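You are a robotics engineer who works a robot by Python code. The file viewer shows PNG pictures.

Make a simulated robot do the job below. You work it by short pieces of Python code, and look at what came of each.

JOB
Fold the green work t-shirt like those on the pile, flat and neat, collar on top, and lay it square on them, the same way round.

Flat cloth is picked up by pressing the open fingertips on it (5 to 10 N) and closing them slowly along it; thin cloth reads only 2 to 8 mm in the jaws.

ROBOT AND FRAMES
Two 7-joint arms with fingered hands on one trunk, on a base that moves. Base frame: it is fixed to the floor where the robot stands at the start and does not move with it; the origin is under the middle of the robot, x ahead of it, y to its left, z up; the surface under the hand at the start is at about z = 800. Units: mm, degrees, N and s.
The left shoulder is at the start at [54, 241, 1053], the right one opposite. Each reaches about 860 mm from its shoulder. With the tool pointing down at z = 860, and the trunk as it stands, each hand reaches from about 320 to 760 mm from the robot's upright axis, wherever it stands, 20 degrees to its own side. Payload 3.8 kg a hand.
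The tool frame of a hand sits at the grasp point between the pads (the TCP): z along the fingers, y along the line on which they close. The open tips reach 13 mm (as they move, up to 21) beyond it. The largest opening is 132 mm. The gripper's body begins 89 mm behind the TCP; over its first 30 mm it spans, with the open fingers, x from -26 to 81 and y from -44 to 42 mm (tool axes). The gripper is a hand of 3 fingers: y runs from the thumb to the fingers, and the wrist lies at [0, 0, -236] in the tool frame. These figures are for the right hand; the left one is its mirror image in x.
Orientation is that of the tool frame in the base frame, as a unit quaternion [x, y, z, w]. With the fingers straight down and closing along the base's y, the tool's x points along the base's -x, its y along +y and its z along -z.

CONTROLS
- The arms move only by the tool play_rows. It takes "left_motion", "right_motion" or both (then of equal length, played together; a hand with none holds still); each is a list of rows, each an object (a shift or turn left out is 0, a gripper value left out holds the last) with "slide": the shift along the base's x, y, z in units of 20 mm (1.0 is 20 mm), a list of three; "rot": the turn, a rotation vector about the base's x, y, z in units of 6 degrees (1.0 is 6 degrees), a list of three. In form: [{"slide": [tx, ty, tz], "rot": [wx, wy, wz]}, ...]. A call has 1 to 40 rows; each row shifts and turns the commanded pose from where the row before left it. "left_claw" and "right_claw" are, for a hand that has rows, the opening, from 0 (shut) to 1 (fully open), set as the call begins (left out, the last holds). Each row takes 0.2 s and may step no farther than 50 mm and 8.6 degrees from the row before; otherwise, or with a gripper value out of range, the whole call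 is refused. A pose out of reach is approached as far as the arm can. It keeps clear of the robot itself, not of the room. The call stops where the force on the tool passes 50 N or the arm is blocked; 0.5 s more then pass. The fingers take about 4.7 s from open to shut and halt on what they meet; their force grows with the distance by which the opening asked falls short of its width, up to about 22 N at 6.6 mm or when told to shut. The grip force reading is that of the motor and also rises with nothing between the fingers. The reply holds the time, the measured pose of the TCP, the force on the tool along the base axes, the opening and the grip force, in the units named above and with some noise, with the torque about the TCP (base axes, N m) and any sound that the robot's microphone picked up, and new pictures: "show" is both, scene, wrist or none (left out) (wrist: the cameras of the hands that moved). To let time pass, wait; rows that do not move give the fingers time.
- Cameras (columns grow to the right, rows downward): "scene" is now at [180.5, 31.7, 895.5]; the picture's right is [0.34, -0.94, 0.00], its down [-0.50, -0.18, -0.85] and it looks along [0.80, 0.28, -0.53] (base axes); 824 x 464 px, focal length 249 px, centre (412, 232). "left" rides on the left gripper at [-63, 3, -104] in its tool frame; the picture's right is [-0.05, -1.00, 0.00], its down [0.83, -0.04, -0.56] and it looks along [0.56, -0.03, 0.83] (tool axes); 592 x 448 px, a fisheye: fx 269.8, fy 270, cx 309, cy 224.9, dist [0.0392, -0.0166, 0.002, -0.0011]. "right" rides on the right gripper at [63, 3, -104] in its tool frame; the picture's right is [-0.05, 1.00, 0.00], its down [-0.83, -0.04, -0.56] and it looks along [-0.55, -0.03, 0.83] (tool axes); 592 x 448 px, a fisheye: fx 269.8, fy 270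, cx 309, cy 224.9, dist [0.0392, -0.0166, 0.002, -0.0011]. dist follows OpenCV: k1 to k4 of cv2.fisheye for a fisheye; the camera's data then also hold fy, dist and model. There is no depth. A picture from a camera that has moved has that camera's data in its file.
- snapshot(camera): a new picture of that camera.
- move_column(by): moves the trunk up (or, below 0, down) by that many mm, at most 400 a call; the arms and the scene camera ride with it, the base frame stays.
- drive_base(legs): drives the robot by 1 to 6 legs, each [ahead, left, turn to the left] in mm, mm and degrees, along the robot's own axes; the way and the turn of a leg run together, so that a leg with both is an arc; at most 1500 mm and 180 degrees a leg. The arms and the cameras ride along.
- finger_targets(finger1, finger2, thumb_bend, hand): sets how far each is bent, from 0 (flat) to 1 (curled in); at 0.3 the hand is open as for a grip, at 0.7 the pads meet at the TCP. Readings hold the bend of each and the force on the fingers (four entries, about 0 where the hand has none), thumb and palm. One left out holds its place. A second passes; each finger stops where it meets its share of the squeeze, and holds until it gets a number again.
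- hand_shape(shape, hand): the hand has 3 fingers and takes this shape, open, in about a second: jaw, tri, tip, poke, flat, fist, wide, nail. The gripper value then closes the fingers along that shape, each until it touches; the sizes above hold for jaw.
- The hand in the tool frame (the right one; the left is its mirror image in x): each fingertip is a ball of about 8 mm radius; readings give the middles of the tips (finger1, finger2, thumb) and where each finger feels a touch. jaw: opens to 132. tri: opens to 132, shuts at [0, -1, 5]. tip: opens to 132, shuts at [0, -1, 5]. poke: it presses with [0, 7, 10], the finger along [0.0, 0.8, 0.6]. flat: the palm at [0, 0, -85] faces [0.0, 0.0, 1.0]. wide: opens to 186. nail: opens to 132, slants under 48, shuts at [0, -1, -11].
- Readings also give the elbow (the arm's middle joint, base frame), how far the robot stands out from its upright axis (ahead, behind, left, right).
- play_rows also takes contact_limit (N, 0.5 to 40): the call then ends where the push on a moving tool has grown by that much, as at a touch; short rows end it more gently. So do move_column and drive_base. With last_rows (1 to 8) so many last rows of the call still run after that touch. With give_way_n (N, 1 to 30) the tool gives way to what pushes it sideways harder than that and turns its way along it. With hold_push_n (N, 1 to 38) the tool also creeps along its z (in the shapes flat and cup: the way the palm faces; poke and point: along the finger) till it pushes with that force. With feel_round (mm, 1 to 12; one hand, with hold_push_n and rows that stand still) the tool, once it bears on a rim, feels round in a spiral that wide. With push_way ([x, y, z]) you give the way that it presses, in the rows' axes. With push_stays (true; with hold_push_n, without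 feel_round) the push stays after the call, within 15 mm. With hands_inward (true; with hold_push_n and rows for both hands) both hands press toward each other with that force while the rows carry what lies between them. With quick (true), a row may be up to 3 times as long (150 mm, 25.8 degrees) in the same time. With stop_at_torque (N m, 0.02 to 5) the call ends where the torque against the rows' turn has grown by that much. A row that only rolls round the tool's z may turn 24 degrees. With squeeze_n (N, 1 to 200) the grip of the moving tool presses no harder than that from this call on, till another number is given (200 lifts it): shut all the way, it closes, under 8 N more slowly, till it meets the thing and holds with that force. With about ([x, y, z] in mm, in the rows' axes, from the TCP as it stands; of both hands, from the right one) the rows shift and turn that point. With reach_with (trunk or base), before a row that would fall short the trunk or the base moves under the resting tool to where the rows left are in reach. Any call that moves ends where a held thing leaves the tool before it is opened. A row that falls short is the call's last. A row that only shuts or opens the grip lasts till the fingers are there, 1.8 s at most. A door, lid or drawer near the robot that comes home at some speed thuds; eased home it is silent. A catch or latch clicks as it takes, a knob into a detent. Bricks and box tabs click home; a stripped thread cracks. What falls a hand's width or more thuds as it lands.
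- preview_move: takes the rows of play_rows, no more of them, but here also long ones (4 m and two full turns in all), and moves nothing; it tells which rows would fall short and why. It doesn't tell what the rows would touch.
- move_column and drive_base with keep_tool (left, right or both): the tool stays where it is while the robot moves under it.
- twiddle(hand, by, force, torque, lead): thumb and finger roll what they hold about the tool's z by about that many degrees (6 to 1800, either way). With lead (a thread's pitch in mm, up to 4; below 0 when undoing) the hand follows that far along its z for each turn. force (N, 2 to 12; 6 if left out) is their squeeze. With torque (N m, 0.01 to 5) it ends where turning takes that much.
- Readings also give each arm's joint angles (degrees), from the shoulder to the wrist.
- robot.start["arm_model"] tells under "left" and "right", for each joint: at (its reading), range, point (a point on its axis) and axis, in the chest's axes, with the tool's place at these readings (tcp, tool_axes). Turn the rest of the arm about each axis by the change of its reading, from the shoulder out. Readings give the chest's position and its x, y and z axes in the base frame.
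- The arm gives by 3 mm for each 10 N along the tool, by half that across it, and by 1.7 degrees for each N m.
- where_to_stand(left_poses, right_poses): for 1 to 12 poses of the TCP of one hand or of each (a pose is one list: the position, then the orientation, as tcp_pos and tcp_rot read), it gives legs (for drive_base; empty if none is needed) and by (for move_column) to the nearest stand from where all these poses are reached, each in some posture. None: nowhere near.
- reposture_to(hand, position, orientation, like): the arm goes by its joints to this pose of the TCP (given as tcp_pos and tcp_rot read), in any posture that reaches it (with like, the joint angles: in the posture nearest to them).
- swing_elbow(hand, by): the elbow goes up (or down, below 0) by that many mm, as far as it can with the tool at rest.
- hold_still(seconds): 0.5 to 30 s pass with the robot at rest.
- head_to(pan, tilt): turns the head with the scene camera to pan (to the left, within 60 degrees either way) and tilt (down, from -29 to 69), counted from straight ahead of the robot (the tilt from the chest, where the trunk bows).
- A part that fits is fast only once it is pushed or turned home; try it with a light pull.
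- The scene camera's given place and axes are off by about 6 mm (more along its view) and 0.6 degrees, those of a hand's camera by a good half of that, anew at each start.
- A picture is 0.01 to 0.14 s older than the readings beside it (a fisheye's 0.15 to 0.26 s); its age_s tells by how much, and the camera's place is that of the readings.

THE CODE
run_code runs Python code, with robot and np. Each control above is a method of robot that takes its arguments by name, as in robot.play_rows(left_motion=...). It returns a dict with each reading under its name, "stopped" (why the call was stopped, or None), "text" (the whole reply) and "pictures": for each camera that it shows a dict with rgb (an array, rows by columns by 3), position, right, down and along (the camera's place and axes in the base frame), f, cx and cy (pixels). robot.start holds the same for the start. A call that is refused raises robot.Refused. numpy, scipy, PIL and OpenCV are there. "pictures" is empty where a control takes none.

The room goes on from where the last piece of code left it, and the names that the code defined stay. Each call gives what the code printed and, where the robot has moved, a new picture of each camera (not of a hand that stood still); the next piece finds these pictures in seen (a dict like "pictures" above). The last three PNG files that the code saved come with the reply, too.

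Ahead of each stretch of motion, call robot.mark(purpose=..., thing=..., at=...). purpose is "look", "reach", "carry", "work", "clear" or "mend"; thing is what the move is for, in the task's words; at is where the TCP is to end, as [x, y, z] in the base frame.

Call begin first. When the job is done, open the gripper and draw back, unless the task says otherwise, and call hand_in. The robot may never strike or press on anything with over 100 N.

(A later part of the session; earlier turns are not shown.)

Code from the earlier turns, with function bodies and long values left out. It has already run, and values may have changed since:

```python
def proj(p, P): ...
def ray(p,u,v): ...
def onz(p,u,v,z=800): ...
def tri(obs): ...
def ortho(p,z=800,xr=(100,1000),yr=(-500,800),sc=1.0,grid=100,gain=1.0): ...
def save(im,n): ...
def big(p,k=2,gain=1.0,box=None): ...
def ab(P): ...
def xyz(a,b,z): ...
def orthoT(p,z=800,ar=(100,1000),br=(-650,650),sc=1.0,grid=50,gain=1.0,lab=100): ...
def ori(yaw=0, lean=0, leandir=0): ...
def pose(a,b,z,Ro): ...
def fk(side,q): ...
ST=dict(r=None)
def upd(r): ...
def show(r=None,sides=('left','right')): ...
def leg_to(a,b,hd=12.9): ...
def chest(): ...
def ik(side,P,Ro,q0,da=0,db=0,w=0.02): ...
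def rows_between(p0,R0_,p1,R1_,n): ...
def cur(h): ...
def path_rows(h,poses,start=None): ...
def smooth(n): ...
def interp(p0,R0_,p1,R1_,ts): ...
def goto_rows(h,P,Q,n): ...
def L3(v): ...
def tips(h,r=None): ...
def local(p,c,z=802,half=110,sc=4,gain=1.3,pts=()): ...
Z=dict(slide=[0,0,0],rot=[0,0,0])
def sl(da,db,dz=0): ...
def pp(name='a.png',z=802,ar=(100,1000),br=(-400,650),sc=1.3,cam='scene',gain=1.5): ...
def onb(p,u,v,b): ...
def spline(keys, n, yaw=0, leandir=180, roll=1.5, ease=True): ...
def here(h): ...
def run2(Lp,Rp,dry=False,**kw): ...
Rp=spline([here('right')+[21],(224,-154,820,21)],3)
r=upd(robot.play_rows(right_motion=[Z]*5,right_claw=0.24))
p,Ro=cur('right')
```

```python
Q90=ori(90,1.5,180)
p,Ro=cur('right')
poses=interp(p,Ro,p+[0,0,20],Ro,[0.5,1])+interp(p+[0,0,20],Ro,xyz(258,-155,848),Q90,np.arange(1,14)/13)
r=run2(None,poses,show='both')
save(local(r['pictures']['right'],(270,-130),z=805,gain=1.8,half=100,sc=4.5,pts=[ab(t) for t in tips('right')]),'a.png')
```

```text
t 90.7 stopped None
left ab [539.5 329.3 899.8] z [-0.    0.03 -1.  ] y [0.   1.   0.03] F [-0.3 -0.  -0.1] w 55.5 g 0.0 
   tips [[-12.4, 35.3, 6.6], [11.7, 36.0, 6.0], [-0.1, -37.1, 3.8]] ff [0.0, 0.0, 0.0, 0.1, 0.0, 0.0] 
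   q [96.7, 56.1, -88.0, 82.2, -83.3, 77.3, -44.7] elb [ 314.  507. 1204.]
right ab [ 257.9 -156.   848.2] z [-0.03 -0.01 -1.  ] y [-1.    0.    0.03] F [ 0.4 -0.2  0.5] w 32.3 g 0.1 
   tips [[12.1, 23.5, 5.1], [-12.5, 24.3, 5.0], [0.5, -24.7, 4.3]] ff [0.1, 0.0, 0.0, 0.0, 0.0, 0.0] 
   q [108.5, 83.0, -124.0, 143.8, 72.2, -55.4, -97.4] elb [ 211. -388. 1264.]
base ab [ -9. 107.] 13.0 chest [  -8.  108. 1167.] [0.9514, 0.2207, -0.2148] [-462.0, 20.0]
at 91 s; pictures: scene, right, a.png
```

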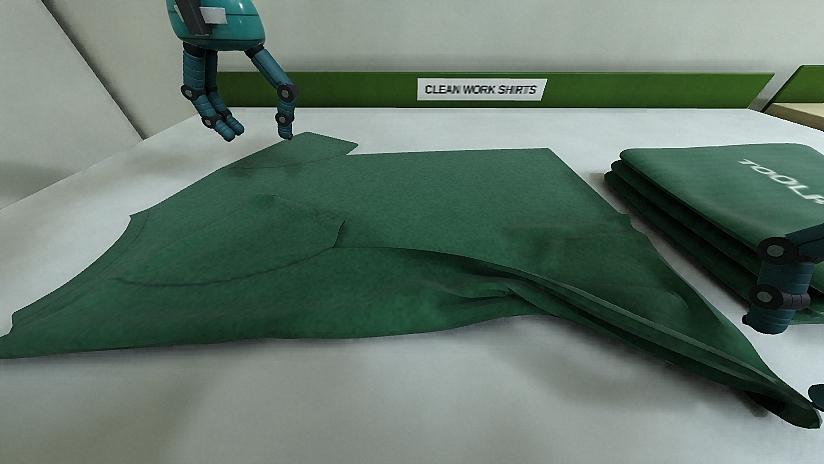

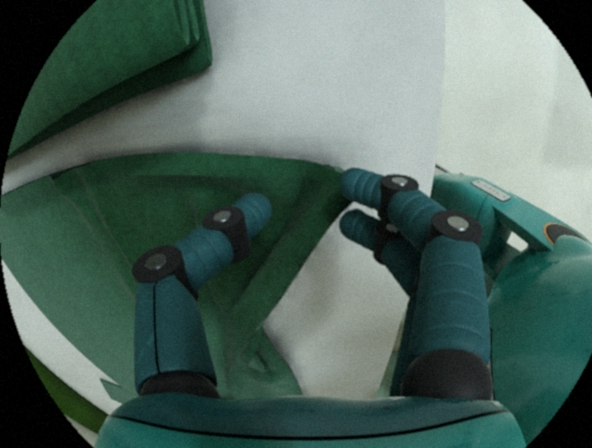

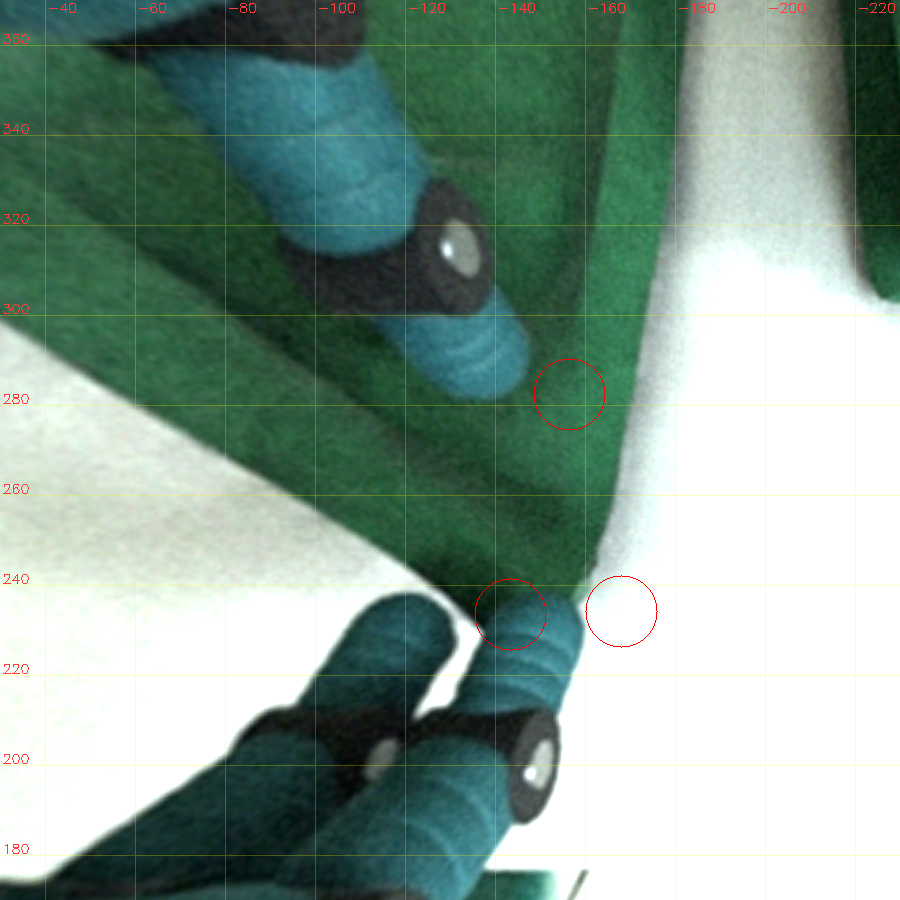

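```python
Q90=ori(90,0.5,180)
p,Ro=cur('right')
poses=interp(p,Ro,xyz(256,-146,818),Q90,smooth(6))
r=run2(None,poses,right_claw=0.2,contact_limit=4)
r=upd(robot.play_rows(right_motion=[Z]*5,hold_push_n=6,show='wrist'));show(sides=('right',))
save(big(r['pictures']['right'],4,2.2,(150,110,470,310)),'b.png')
r=upd(robot.play_rows(right_motion=[sl(2.2,0)]*5+[Z]*3,right_claw=0,hold_push_n=6,show='wrist'));show(sides=('right',))
save(big(r['pictures']['right'],4,2.2,(150,110,470,310)),'a.png')
```

```text
t 92.5 stopped None
left ab [539.7 329.4 900.1] z [-0.    0.03 -1.  ] y [0.   1.   0.03] F [-0.2 -0.2 -0.2] w 55.5 g 0.0 
   tips [[-12.4, 35.3, 6.6], [11.7, 36.0, 6.0], [-0.1, -37.1, 3.8]] ff [0.1, 0.0, 0.0, 0.1, 0.0, 0.1] 
   q [96.8, 56.2, -87.9, 82.3, -83.4, 77.4, -44.6] elb [ 314.  508. 1204.]
right ab [ 255.7 -145.1  818.2] z [-0.01  0.   -1.  ] y [-1.   -0.    0.01] F [ 0.4 -0.1  0.7] w 27.7 g 0.1 
   tips [[11.6, 21.1, 4.7], [-11.7, 19.9, 5.5], [-0.1, -22.3, 4.0]] ff [0.0, 0.0, 0.0, 0.0, 0.0, 0.0] 
   q [103.7, 77.7, -124.8, 142.7, 63.6, -52.9, -89.8] elb [ 235. -376. 1244.]
base ab [ -9. 107.] 13.0 chest [  -8.  108. 1166.] [0.951, 0.2207, -0.2166] [-462.0, 20.0]
t 93.7 stopped None
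right ab [ 256.1 -145.5  812.2] z [-0.01  0.   -1.  ] y [-1.   -0.    0.01] F [ 0.1 -0.6  3.4] w 27.7 g 0.0 
   tips [[11.6, 21.1, 4.7], [-11.7, 19.9, 5.5], [-0.1, -22.3, 4.0]] ff [0.0, 0.1, 0.1, 0.0, 0.0, 0.0] 
   q [102.6, 77.0, -124.8, 142.0, 62.5, -52.5, -89.2] elb [ 237. -374. 1240.]
base ab [ -9. 107.] 13.0 chest [  -8.  108. 1166.] [0.9511, 0.2206, -0.2164] [-462.0, 20.0]
t 96.0 stopped None
right ab [ 266.6 -145.   812.9] z [-0.01  0.   -1.  ] y [-1.   -0.    0.01] F [ 0.6 -0.1  3. ] w 0.8 g 21.4 
   tips [[12.9, 9.2, 5.3], [-11.5, 8.0, 6.2], [-0.2, -10.3, 4.1]] ff [0.0, 0.0, 0.1, 0.0, 0.0, 0.1] 
   q [103.3, 76.6, -124.4, 140.3, 64.7, -52.0, -91.1] elb [ 240. -372. 1242.]
base ab [ -9. 107.] 13.0 chest [  -8.  108. 1166.] [0.9509, 0.2207, -0.2168] [-462.0, 20.0]
at 96 s; pictures: scene, right, b.png, a.png
```

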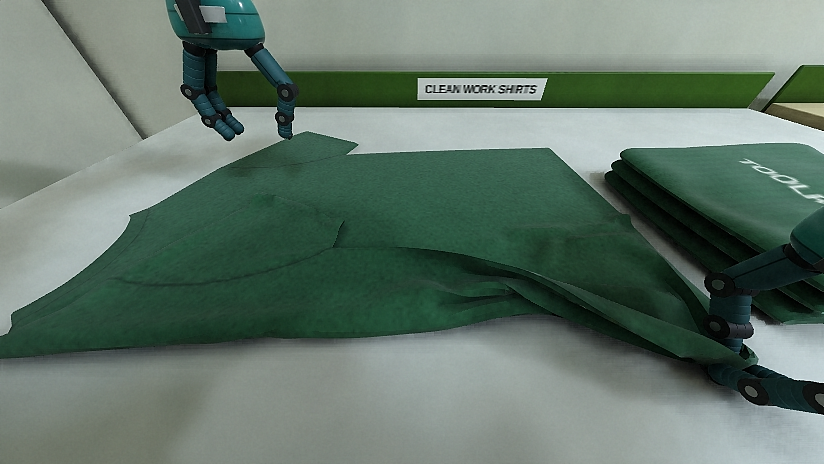

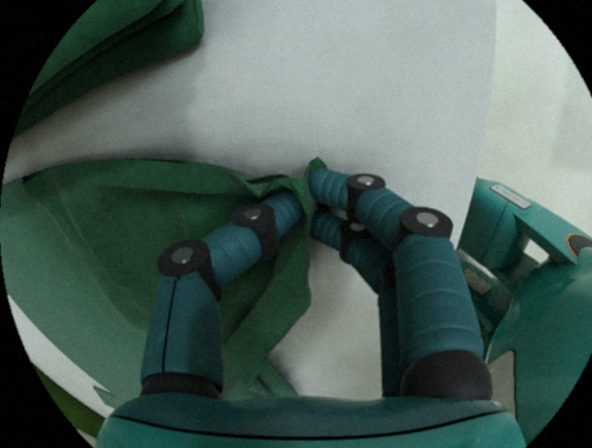

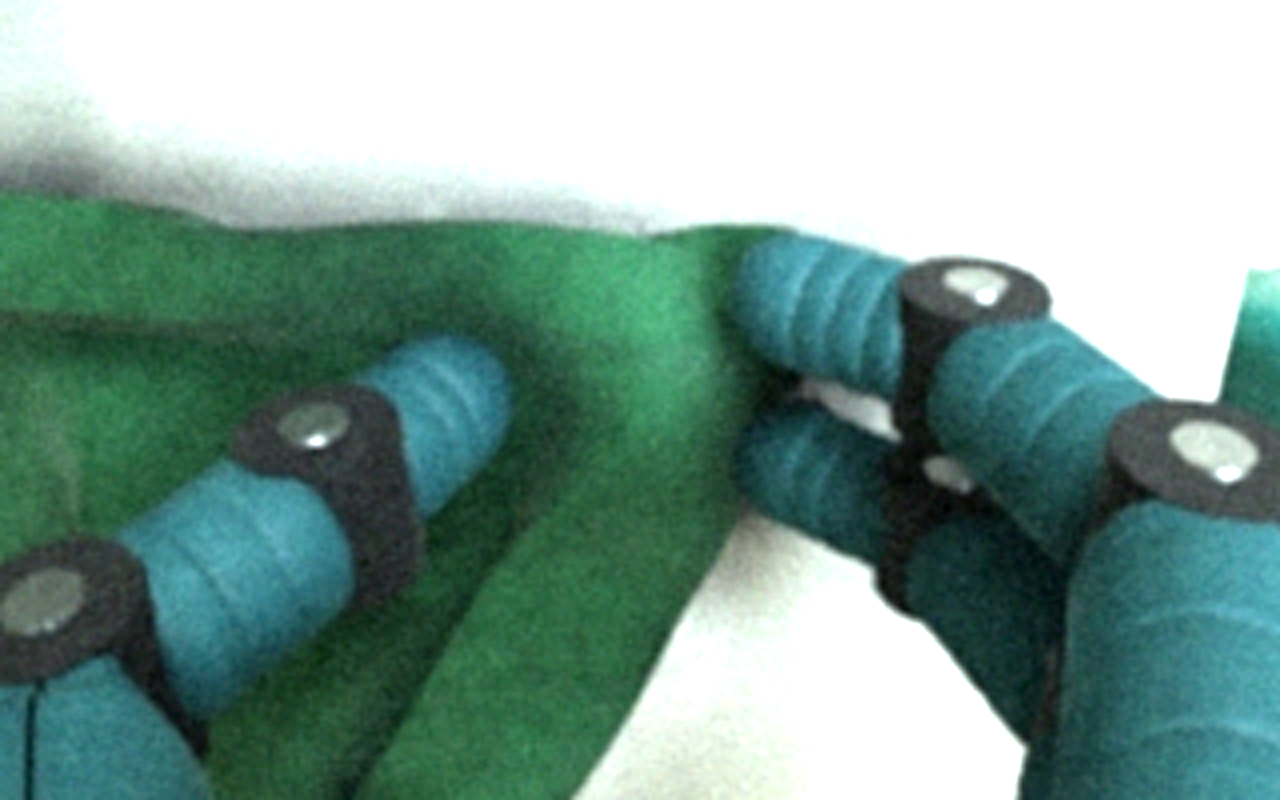

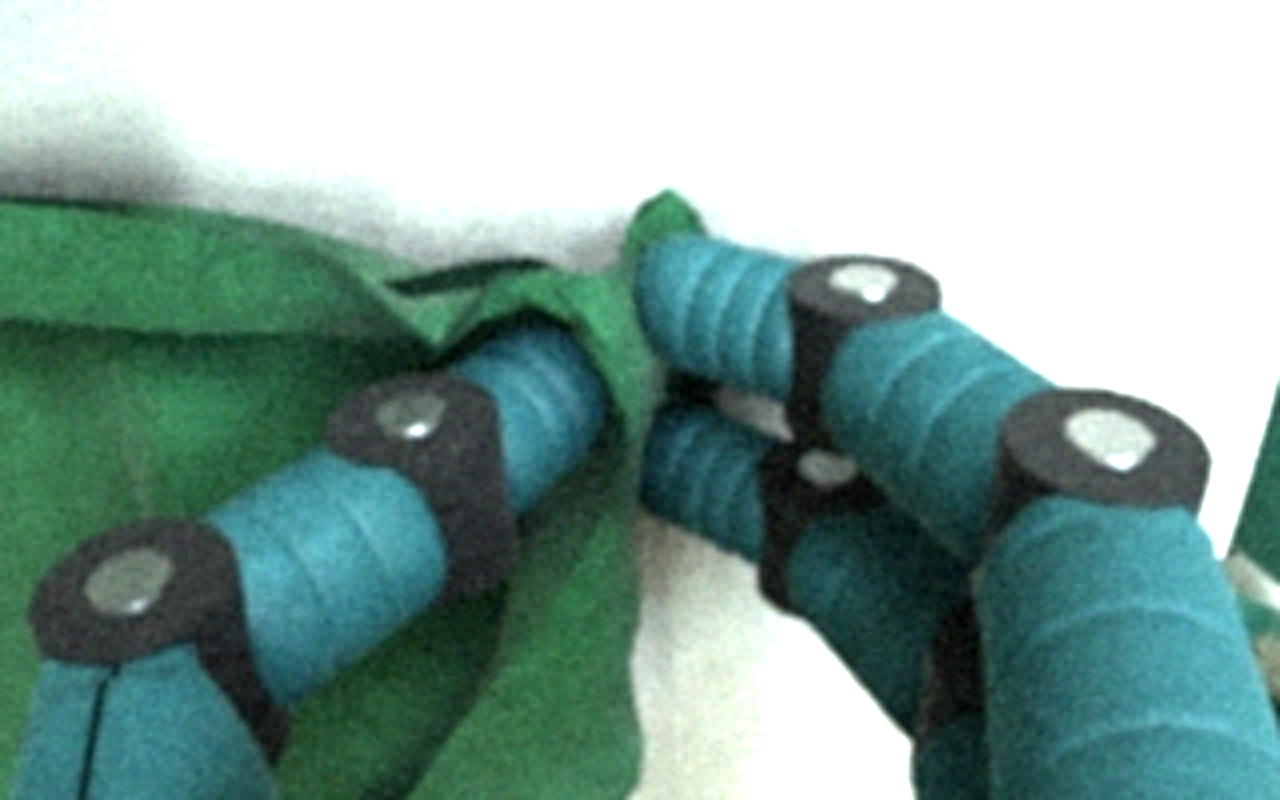

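```python
robot.mark(purpose='work',thing='near hem corner of the t-shirt, folded in',at=L3(xyz(355,-163,838)))
Rp=spline([here('right')+[0],(277,-151,845,12),(312,-158,860,28),(350,-163,846,40)],14,yaw=90,roll=0.5)
r=run2(None,Rp,show='both')
save(big(r['pictures']['scene'],4,2.2,(400,150,824,390)),'a.png')
pp('b.png',z=806,ar=(200,700),br=(-300,600),sc=1.5,cam=r['pictures']['scene'])
```

```text
t 99.3 stopped None
left ab [539.3 329.2 899.5] z [-0.    0.03 -1.  ] y [0.   1.   0.03] F [-0.3  0.1 -0.1] w 55.5 g 0.0 
   tips [[-12.4, 35.3, 6.6], [11.7, 36.0, 6.0], [-0.1, -37.1, 3.8]] ff [0.0, 0.0, 0.1, 0.0, 0.0, 0.0] 
   q [96.5, 55.9, -88.0, 82.0, -83.3, 77.3, -44.8] elb [ 314.  507. 1204.]
right ab [ 348.7 -162.9  844.7] z [-0.64  0.   -0.76] y [-0.76  0.01  0.64] F [0.1 0.1 0.4] w 1.1 g 21.7 
   tips [[12.9, 9.2, 5.3], [-12.4, 8.0, 7.2], [-0.3, -9.1, 3.1]] ff [0.1, 0.0, 0.0, 0.0, 0.0, 0.0] 
   q [100.1, 57.8, -116.8, 86.8, 130.3, -82.7, -148.4] elb [ 310. -299. 1211.]
base ab [ -9. 107.] 13.0 chest [  -8.  108. 1167.] [0.9518, 0.2208, -0.2127] [-461.0, 20.0]
at 99 s; pictures: scene, right, a.png, b.png
```

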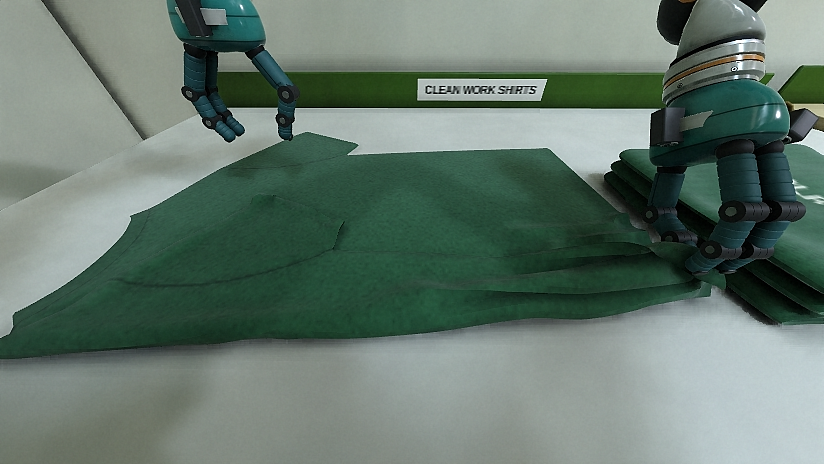

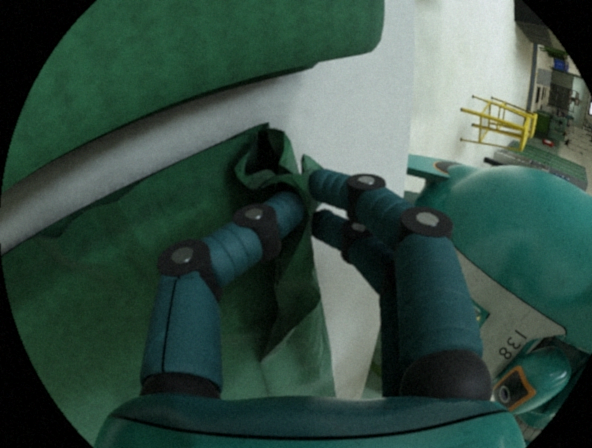

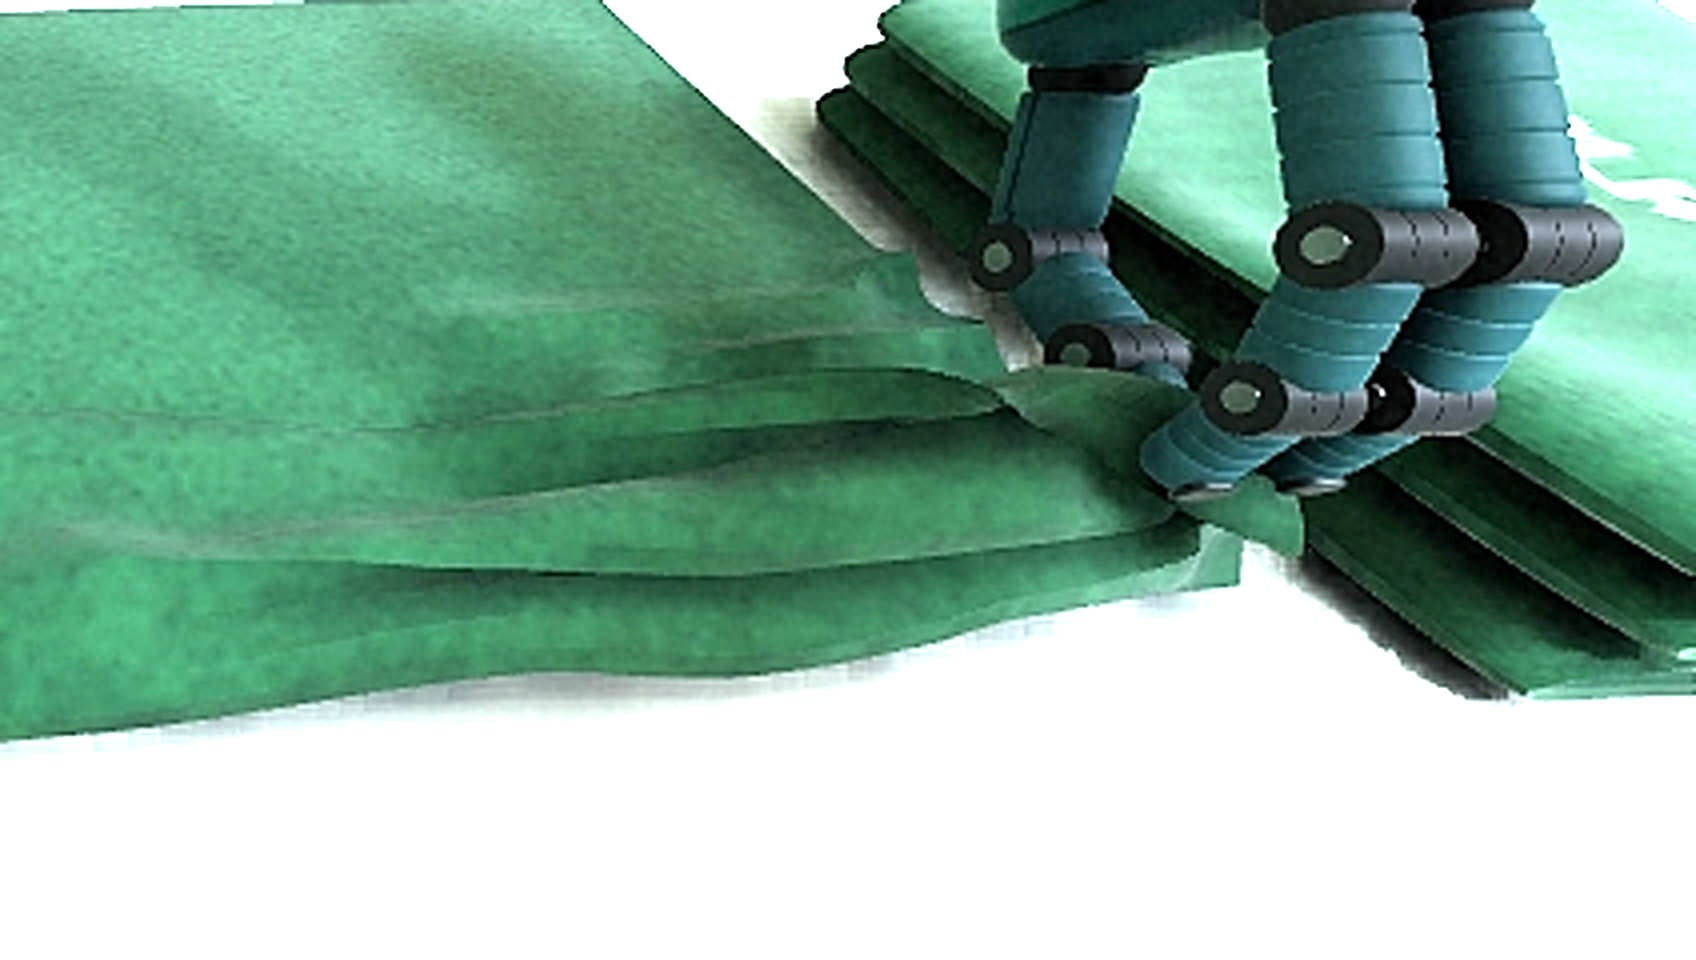

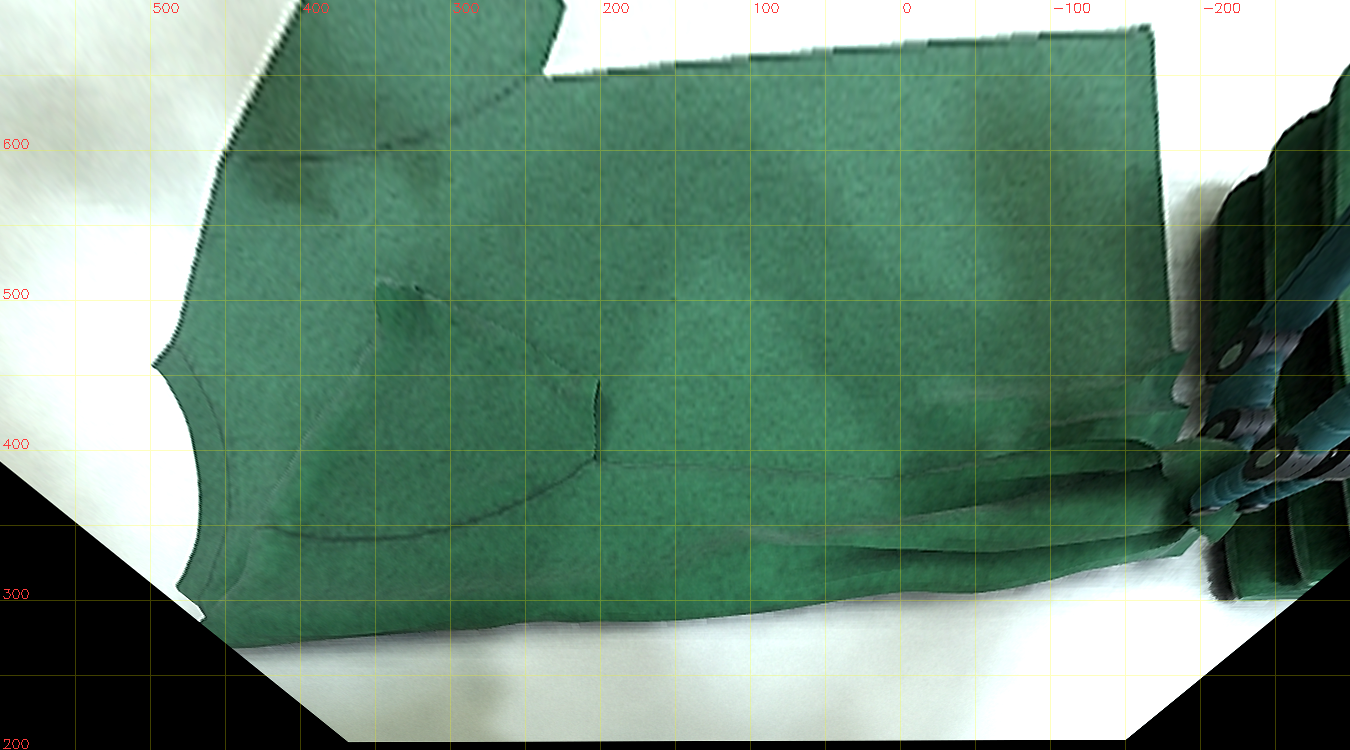

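```python
Rp=spline([here('right')+[40],(368,-168,842,42),(382,-171,836,43)],7,yaw=90,roll=0.5)
r=run2(None,Rp,show='both')
save(big(r['pictures']['scene'],4,2.2,(400,150,824,390)),'a.png')
pp('b.png',z=806,ar=(200,700),br=(-300,600),sc=1.5,cam=r['pictures']['scene'])
save(big(r['pictures']['right'],4,2.2,(100,100,420,400)),'c.png')
```

```text
t 101.4 stopped None
left ab [539.8 329.4 899.6] z [-0.    0.03 -1.  ] y [0.   1.   0.03] F [-0.2  0.  -0.4] w 55.5 g 0.0 
   tips [[-12.4, 35.3, 6.6], [11.7, 36.0, 6.0], [-0.1, -37.1, 3.8]] ff [0.1, 0.0, 0.1, 0.0, 0.0, 0.1] 
   q [96.6, 56.0, -88.0, 82.1, -83.3, 77.3, -44.8] elb [ 314.  507. 1204.]
right ab [ 382.3 -170.7  836.3] z [-0.69  0.   -0.72] y [-0.72 -0.01  0.69] F [0.4 0.2 0.6] w 1.1 g 21.8 
   tips [[12.9, 9.2, 5.3], [-12.4, 8.0, 7.2], [-0.3, -9.1, 3.1]] ff [0.0, 0.0, 0.1, 0.0, 0.0, 0.0] 
   q [95.9, 51.4, -114.6, 70.9, 132.4, -91.3, -156.0] elb [ 325. -274. 1181.]
base ab [ -9. 107.] 13.0 chest [  -8.  108. 1167.] [0.9517, 0.2208, -0.2134] [-461.0, 20.0]
at 101 s; pictures: scene, right, a.png, b.png, c.png
```

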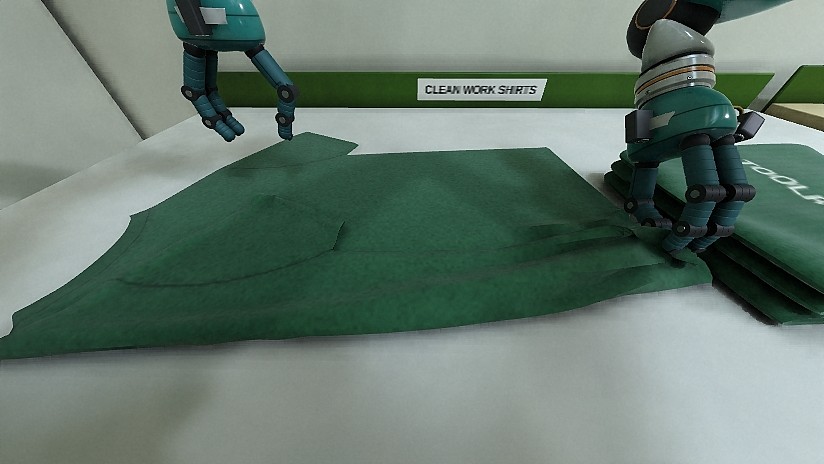

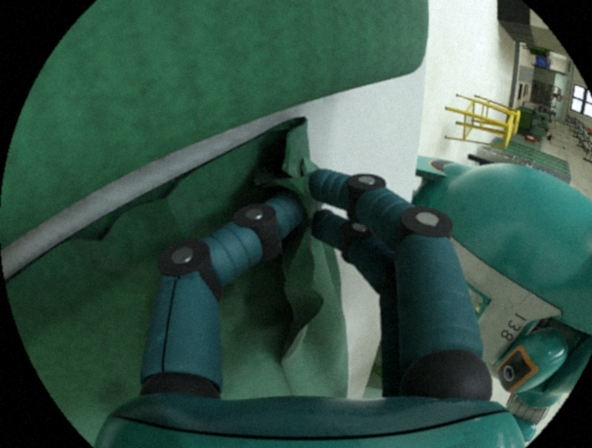

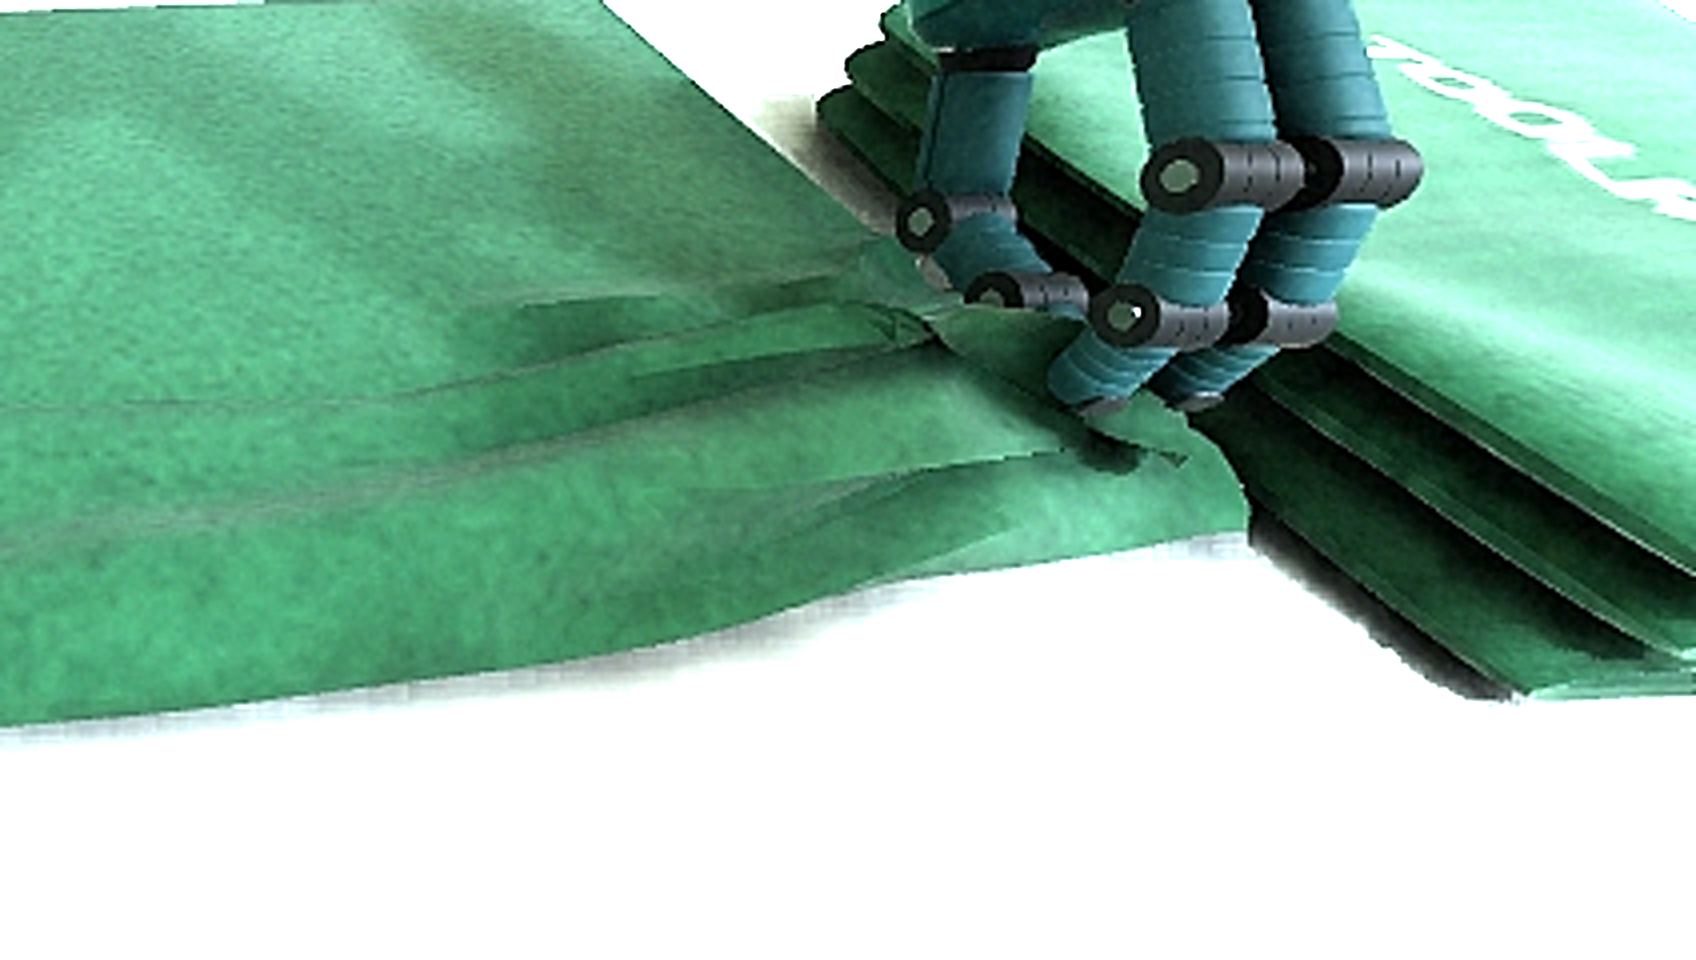

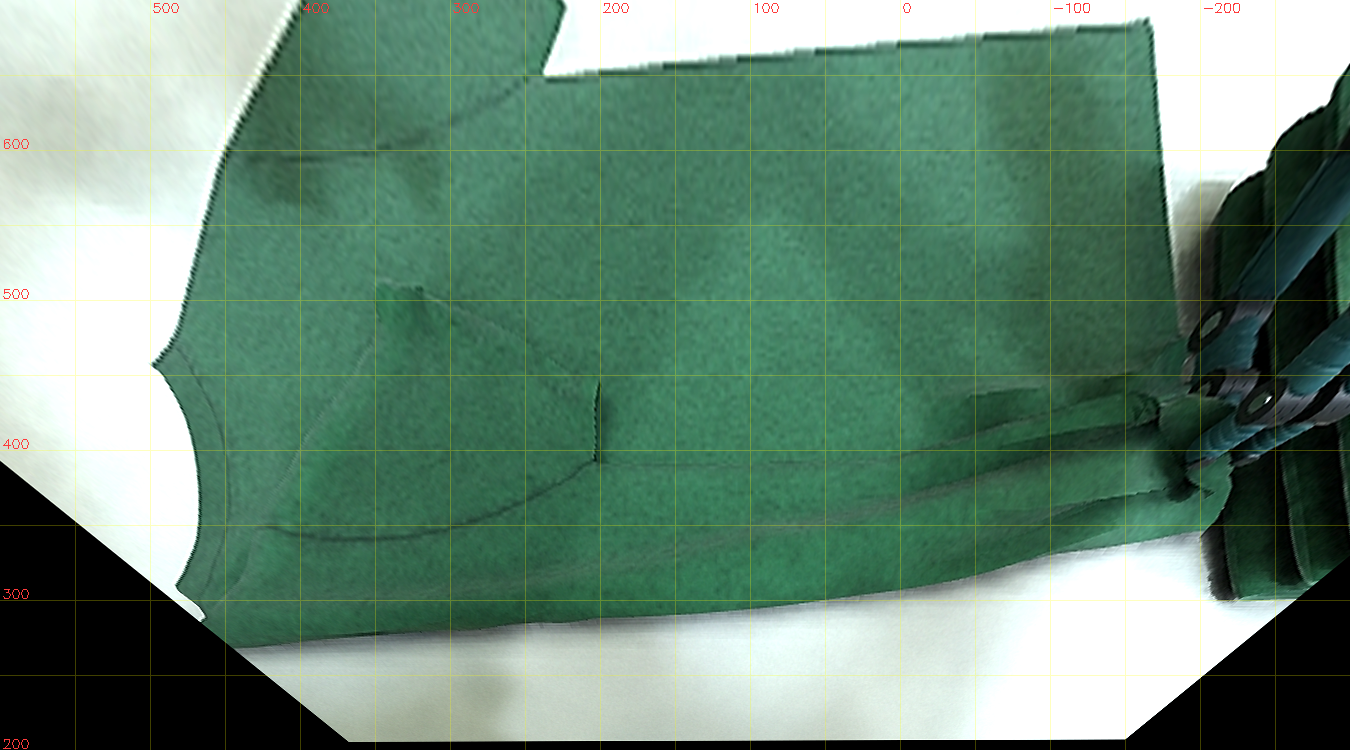

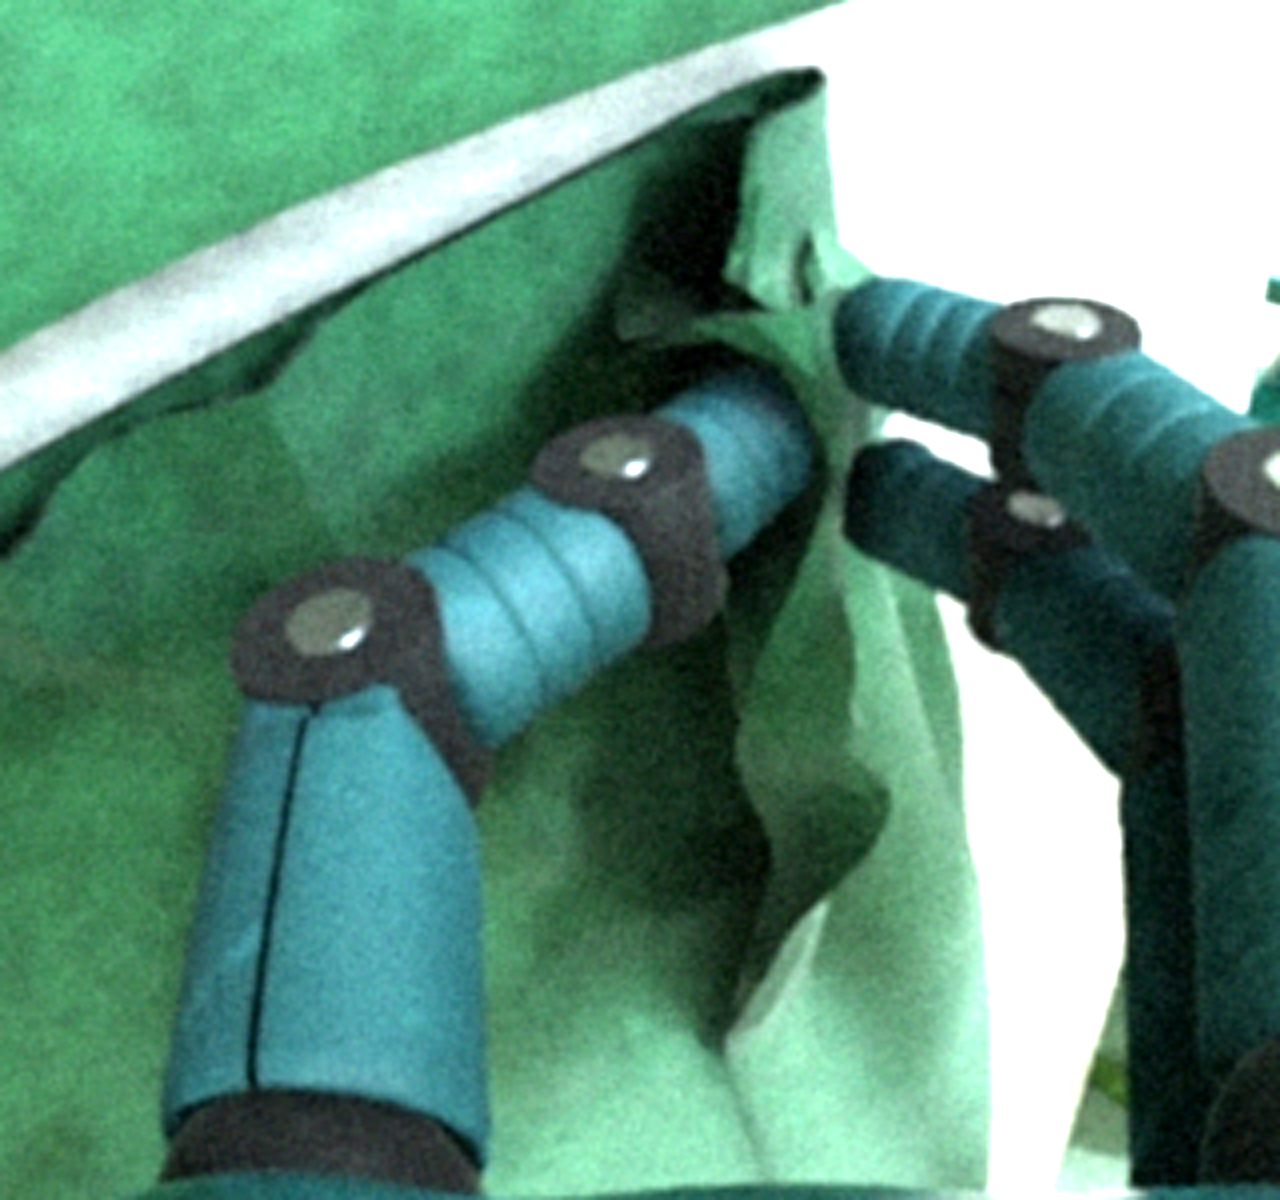

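```python
robot.mark(purpose='clear',thing='near hem corner of the t-shirt',at=L3(xyz(470,-150,890)))
r=upd(robot.play_rows(right_motion=[sl(2,0,1.3)]*6,right_claw=0.24));show(sides=('right',))
Rp=spline([here('right')+[43],(425,-168,850,38),(470,-155,885,20),(520,-140,900,5)],12,yaw=90,roll=0.5)
r=run2(None,Rp,show='both')
save(big(r['pictures']['scene'],4,2.2,(400,150,824,390)),'a.png')
pp('b.png',z=806,ar=(200,800),br=(-300,600),sc=1.5,cam=r['pictures']['scene'])
```

```text
t 102.9 stopped None
right ab [ 394.4 -171.   843.5] z [-0.69  0.   -0.72] y [-0.72 -0.01  0.69] F [ 0.2 -0.   0.8] w 32.3 g 0.0 
   tips [[11.9, 23.6, 5.5], [-11.6, 23.8, 5.6], [-0.1, -25.1, 3.9]] ff [0.0, 0.0, 0.0, 0.1, 0.0, 0.0] 
   q [96.0, 50.2, -113.8, 67.4, 132.5, -93.7, -157.0] elb [ 329. -268. 1180.]
base ab [ -9. 107.] 13.0 chest [  -8.  108. 1167.] [0.9517, 0.2208, -0.2132] [-461.0, 20.0]
t 105.7 stopped None
left ab [539.4 329.3 899.8] z [-0.    0.03 -1.  ] y [0.   1.   0.03] F [-0.2  0.3 -0.2] w 55.5 g 0.2 
   tips [[-12.4, 35.3, 6.6], [11.7, 36.0, 6.0], [-0.1, -37.1, 3.8]] ff [0.0, 0.0, 0.1, 0.1, 0.0, 0.0] 
   q [96.6, 56.0, -88.0, 82.1, -83.3, 77.3, -44.8] elb [ 314.  507. 1204.]
right ab [ 520.3 -140.   900.9] z [-0.1 -0.  -1. ] y [-1.   0.   0.1] F [ 0.2 -0.   0.8] w 32.3 g 0.1 
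   tips [[11.6, 23.2, 5.3], [-11.6, 23.8, 5.6], [-0.1, -25.1, 3.9]] ff [0.0, 0.0, 0.1, 0.1, 0.0, 0.0] 
   q [110.7, 57.2, -113.6, 81.3, 117.1, -67.4, -144.2] elb [ 312. -279. 1261.]
base ab [ -9. 107.] 13.0 chest [  -8.  108. 1167.] [0.9518, 0.2208, -0.2131] [-461.0, 20.0]
at 106 s; pictures: scene, right, a.png, b.png
```

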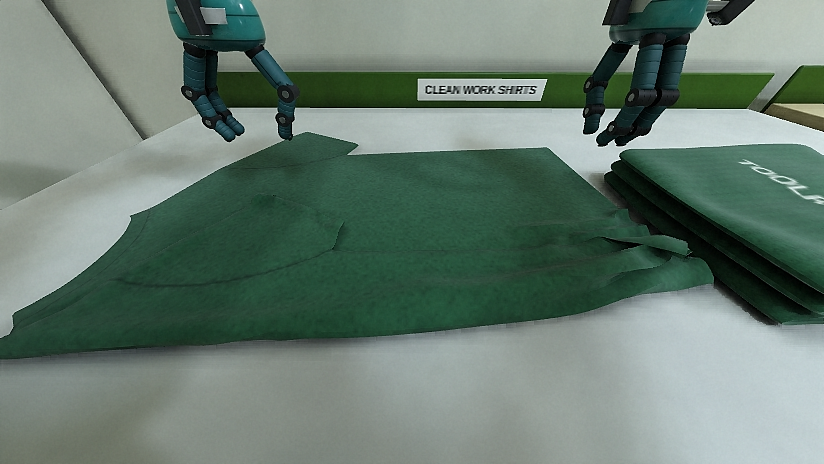

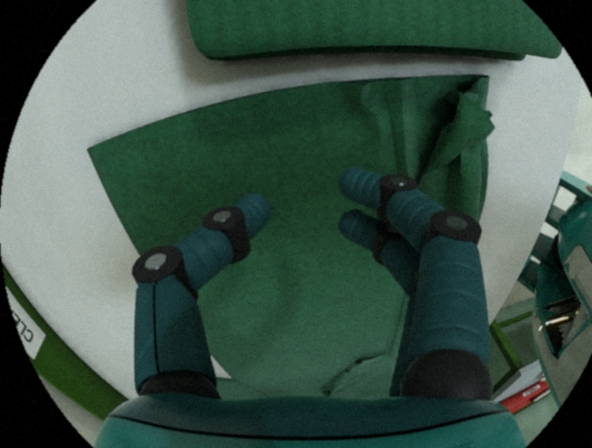

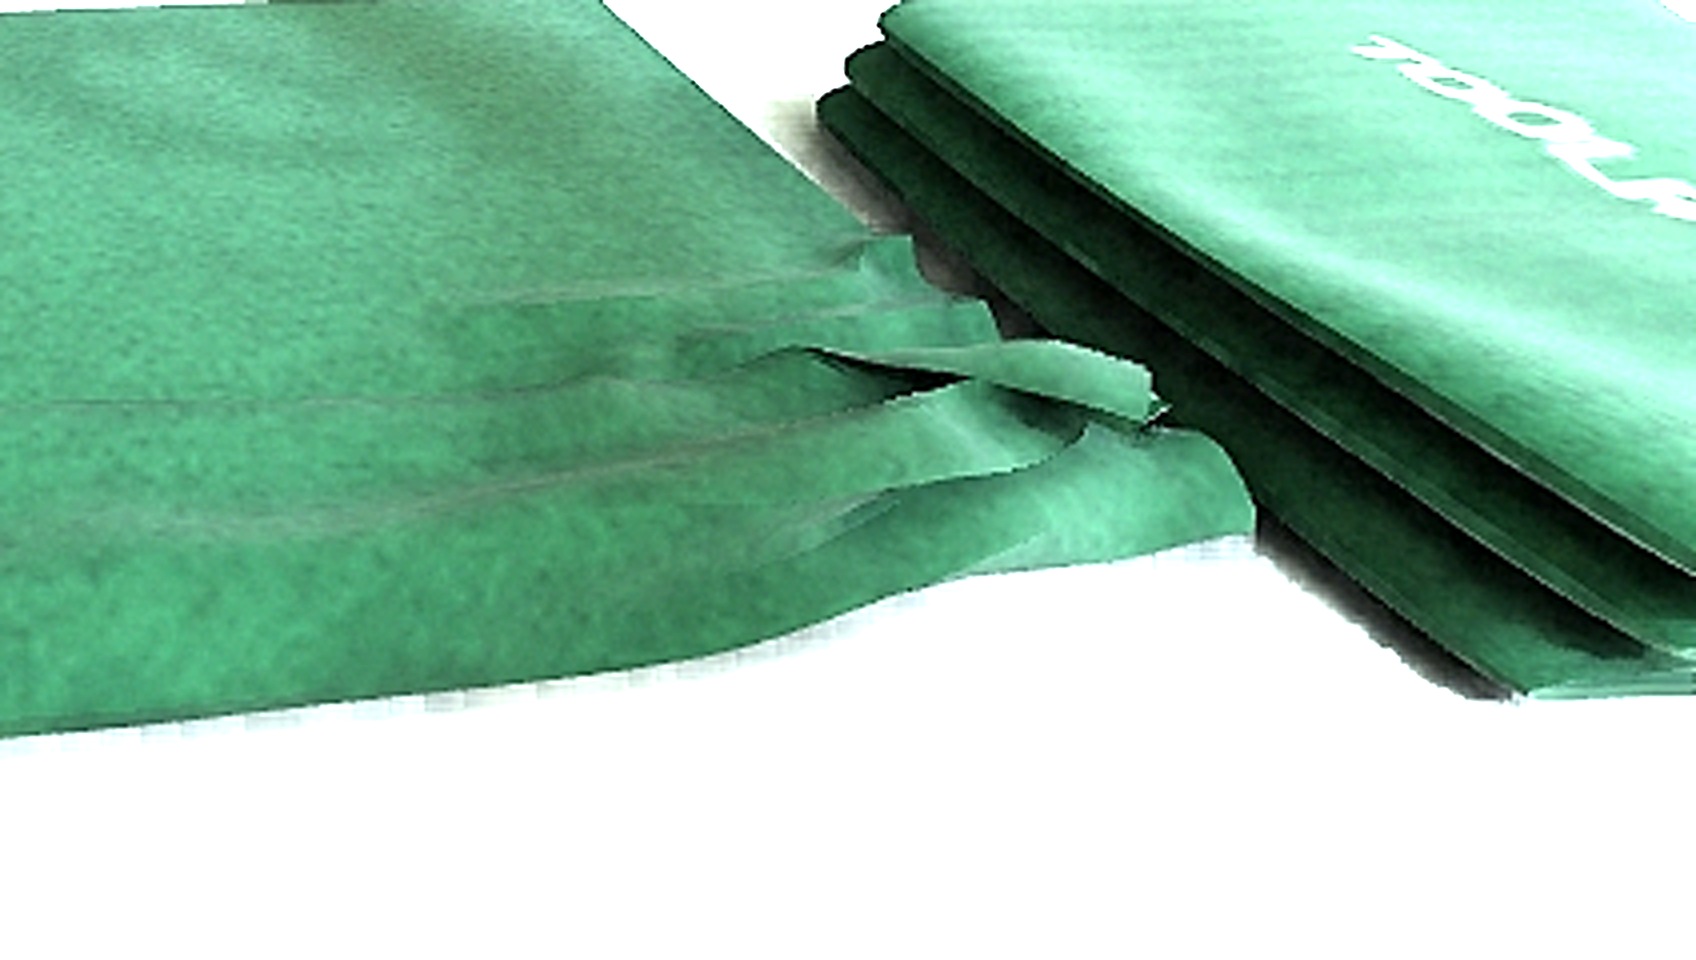

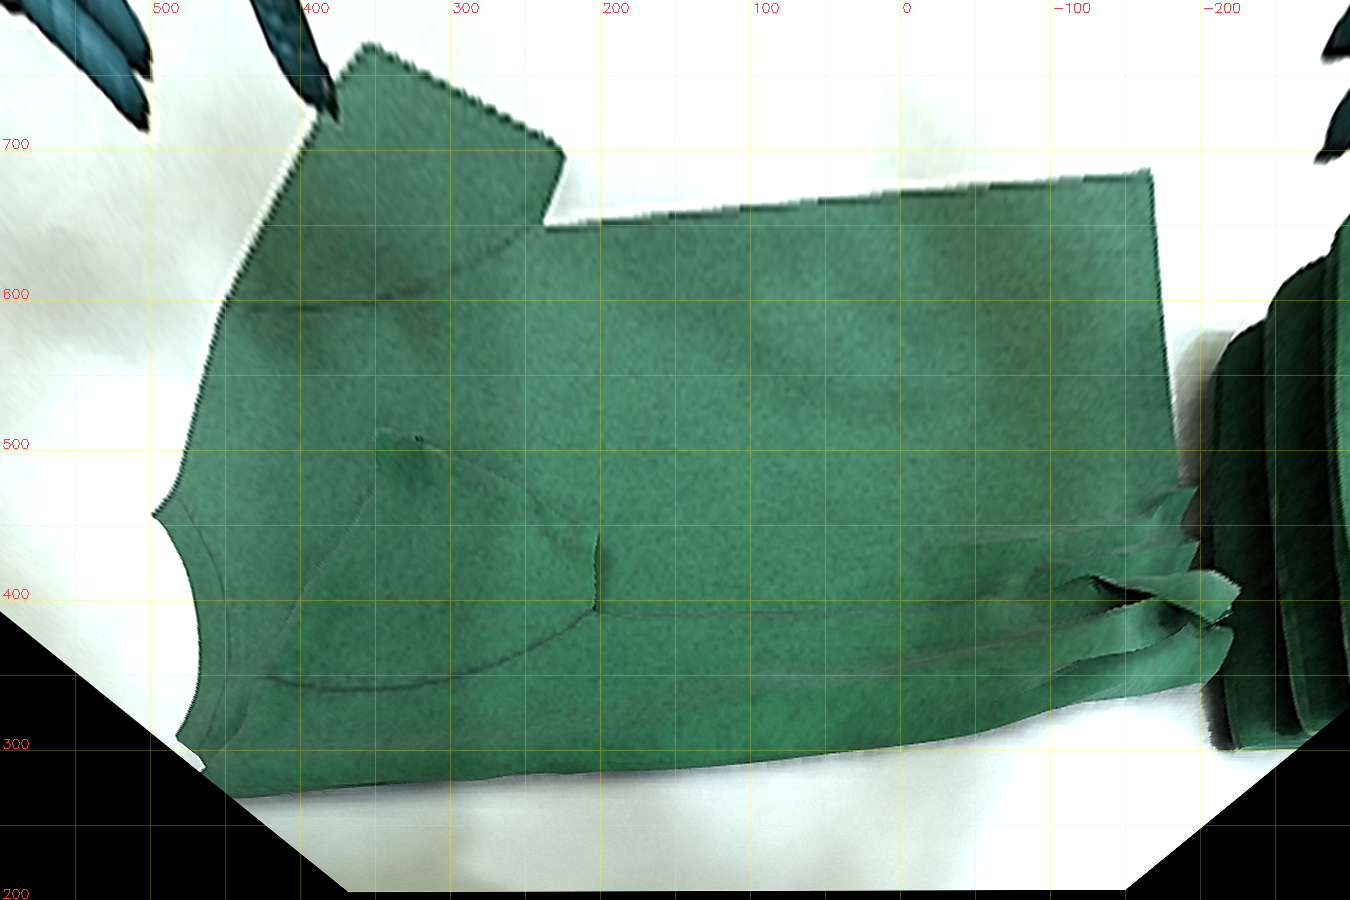

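```python
P8=dict(r['pictures'])
save(big(P8['right'],6,2.6,(330,50,530,230)),'a.png')
X,e=tri([(P8['scene'],400+1150/4,150+385/4),(P8['right'],492,122)]);print(ab(X),e)
X,e=tri([(P8['scene'],400+910/4,150+237/4),(P8['right'],366,82)]);print(ab(X),e)
save(orthoT(P8['right'],810,(280,720),(-260,100),2.5,gain=2.2),'b.png')
```

```text
[ 368.7467565  -169.92671744  837.22592377] [np.float64(2.6891856443559736), np.float64(2.6890183117731716)]
[ 467.14367366 -190.13394771  810.72458852] [np.float64(0.40741829305158656), np.float64(0.40721877947503937)]
at 106 s; pictures: a.png, b.png
```

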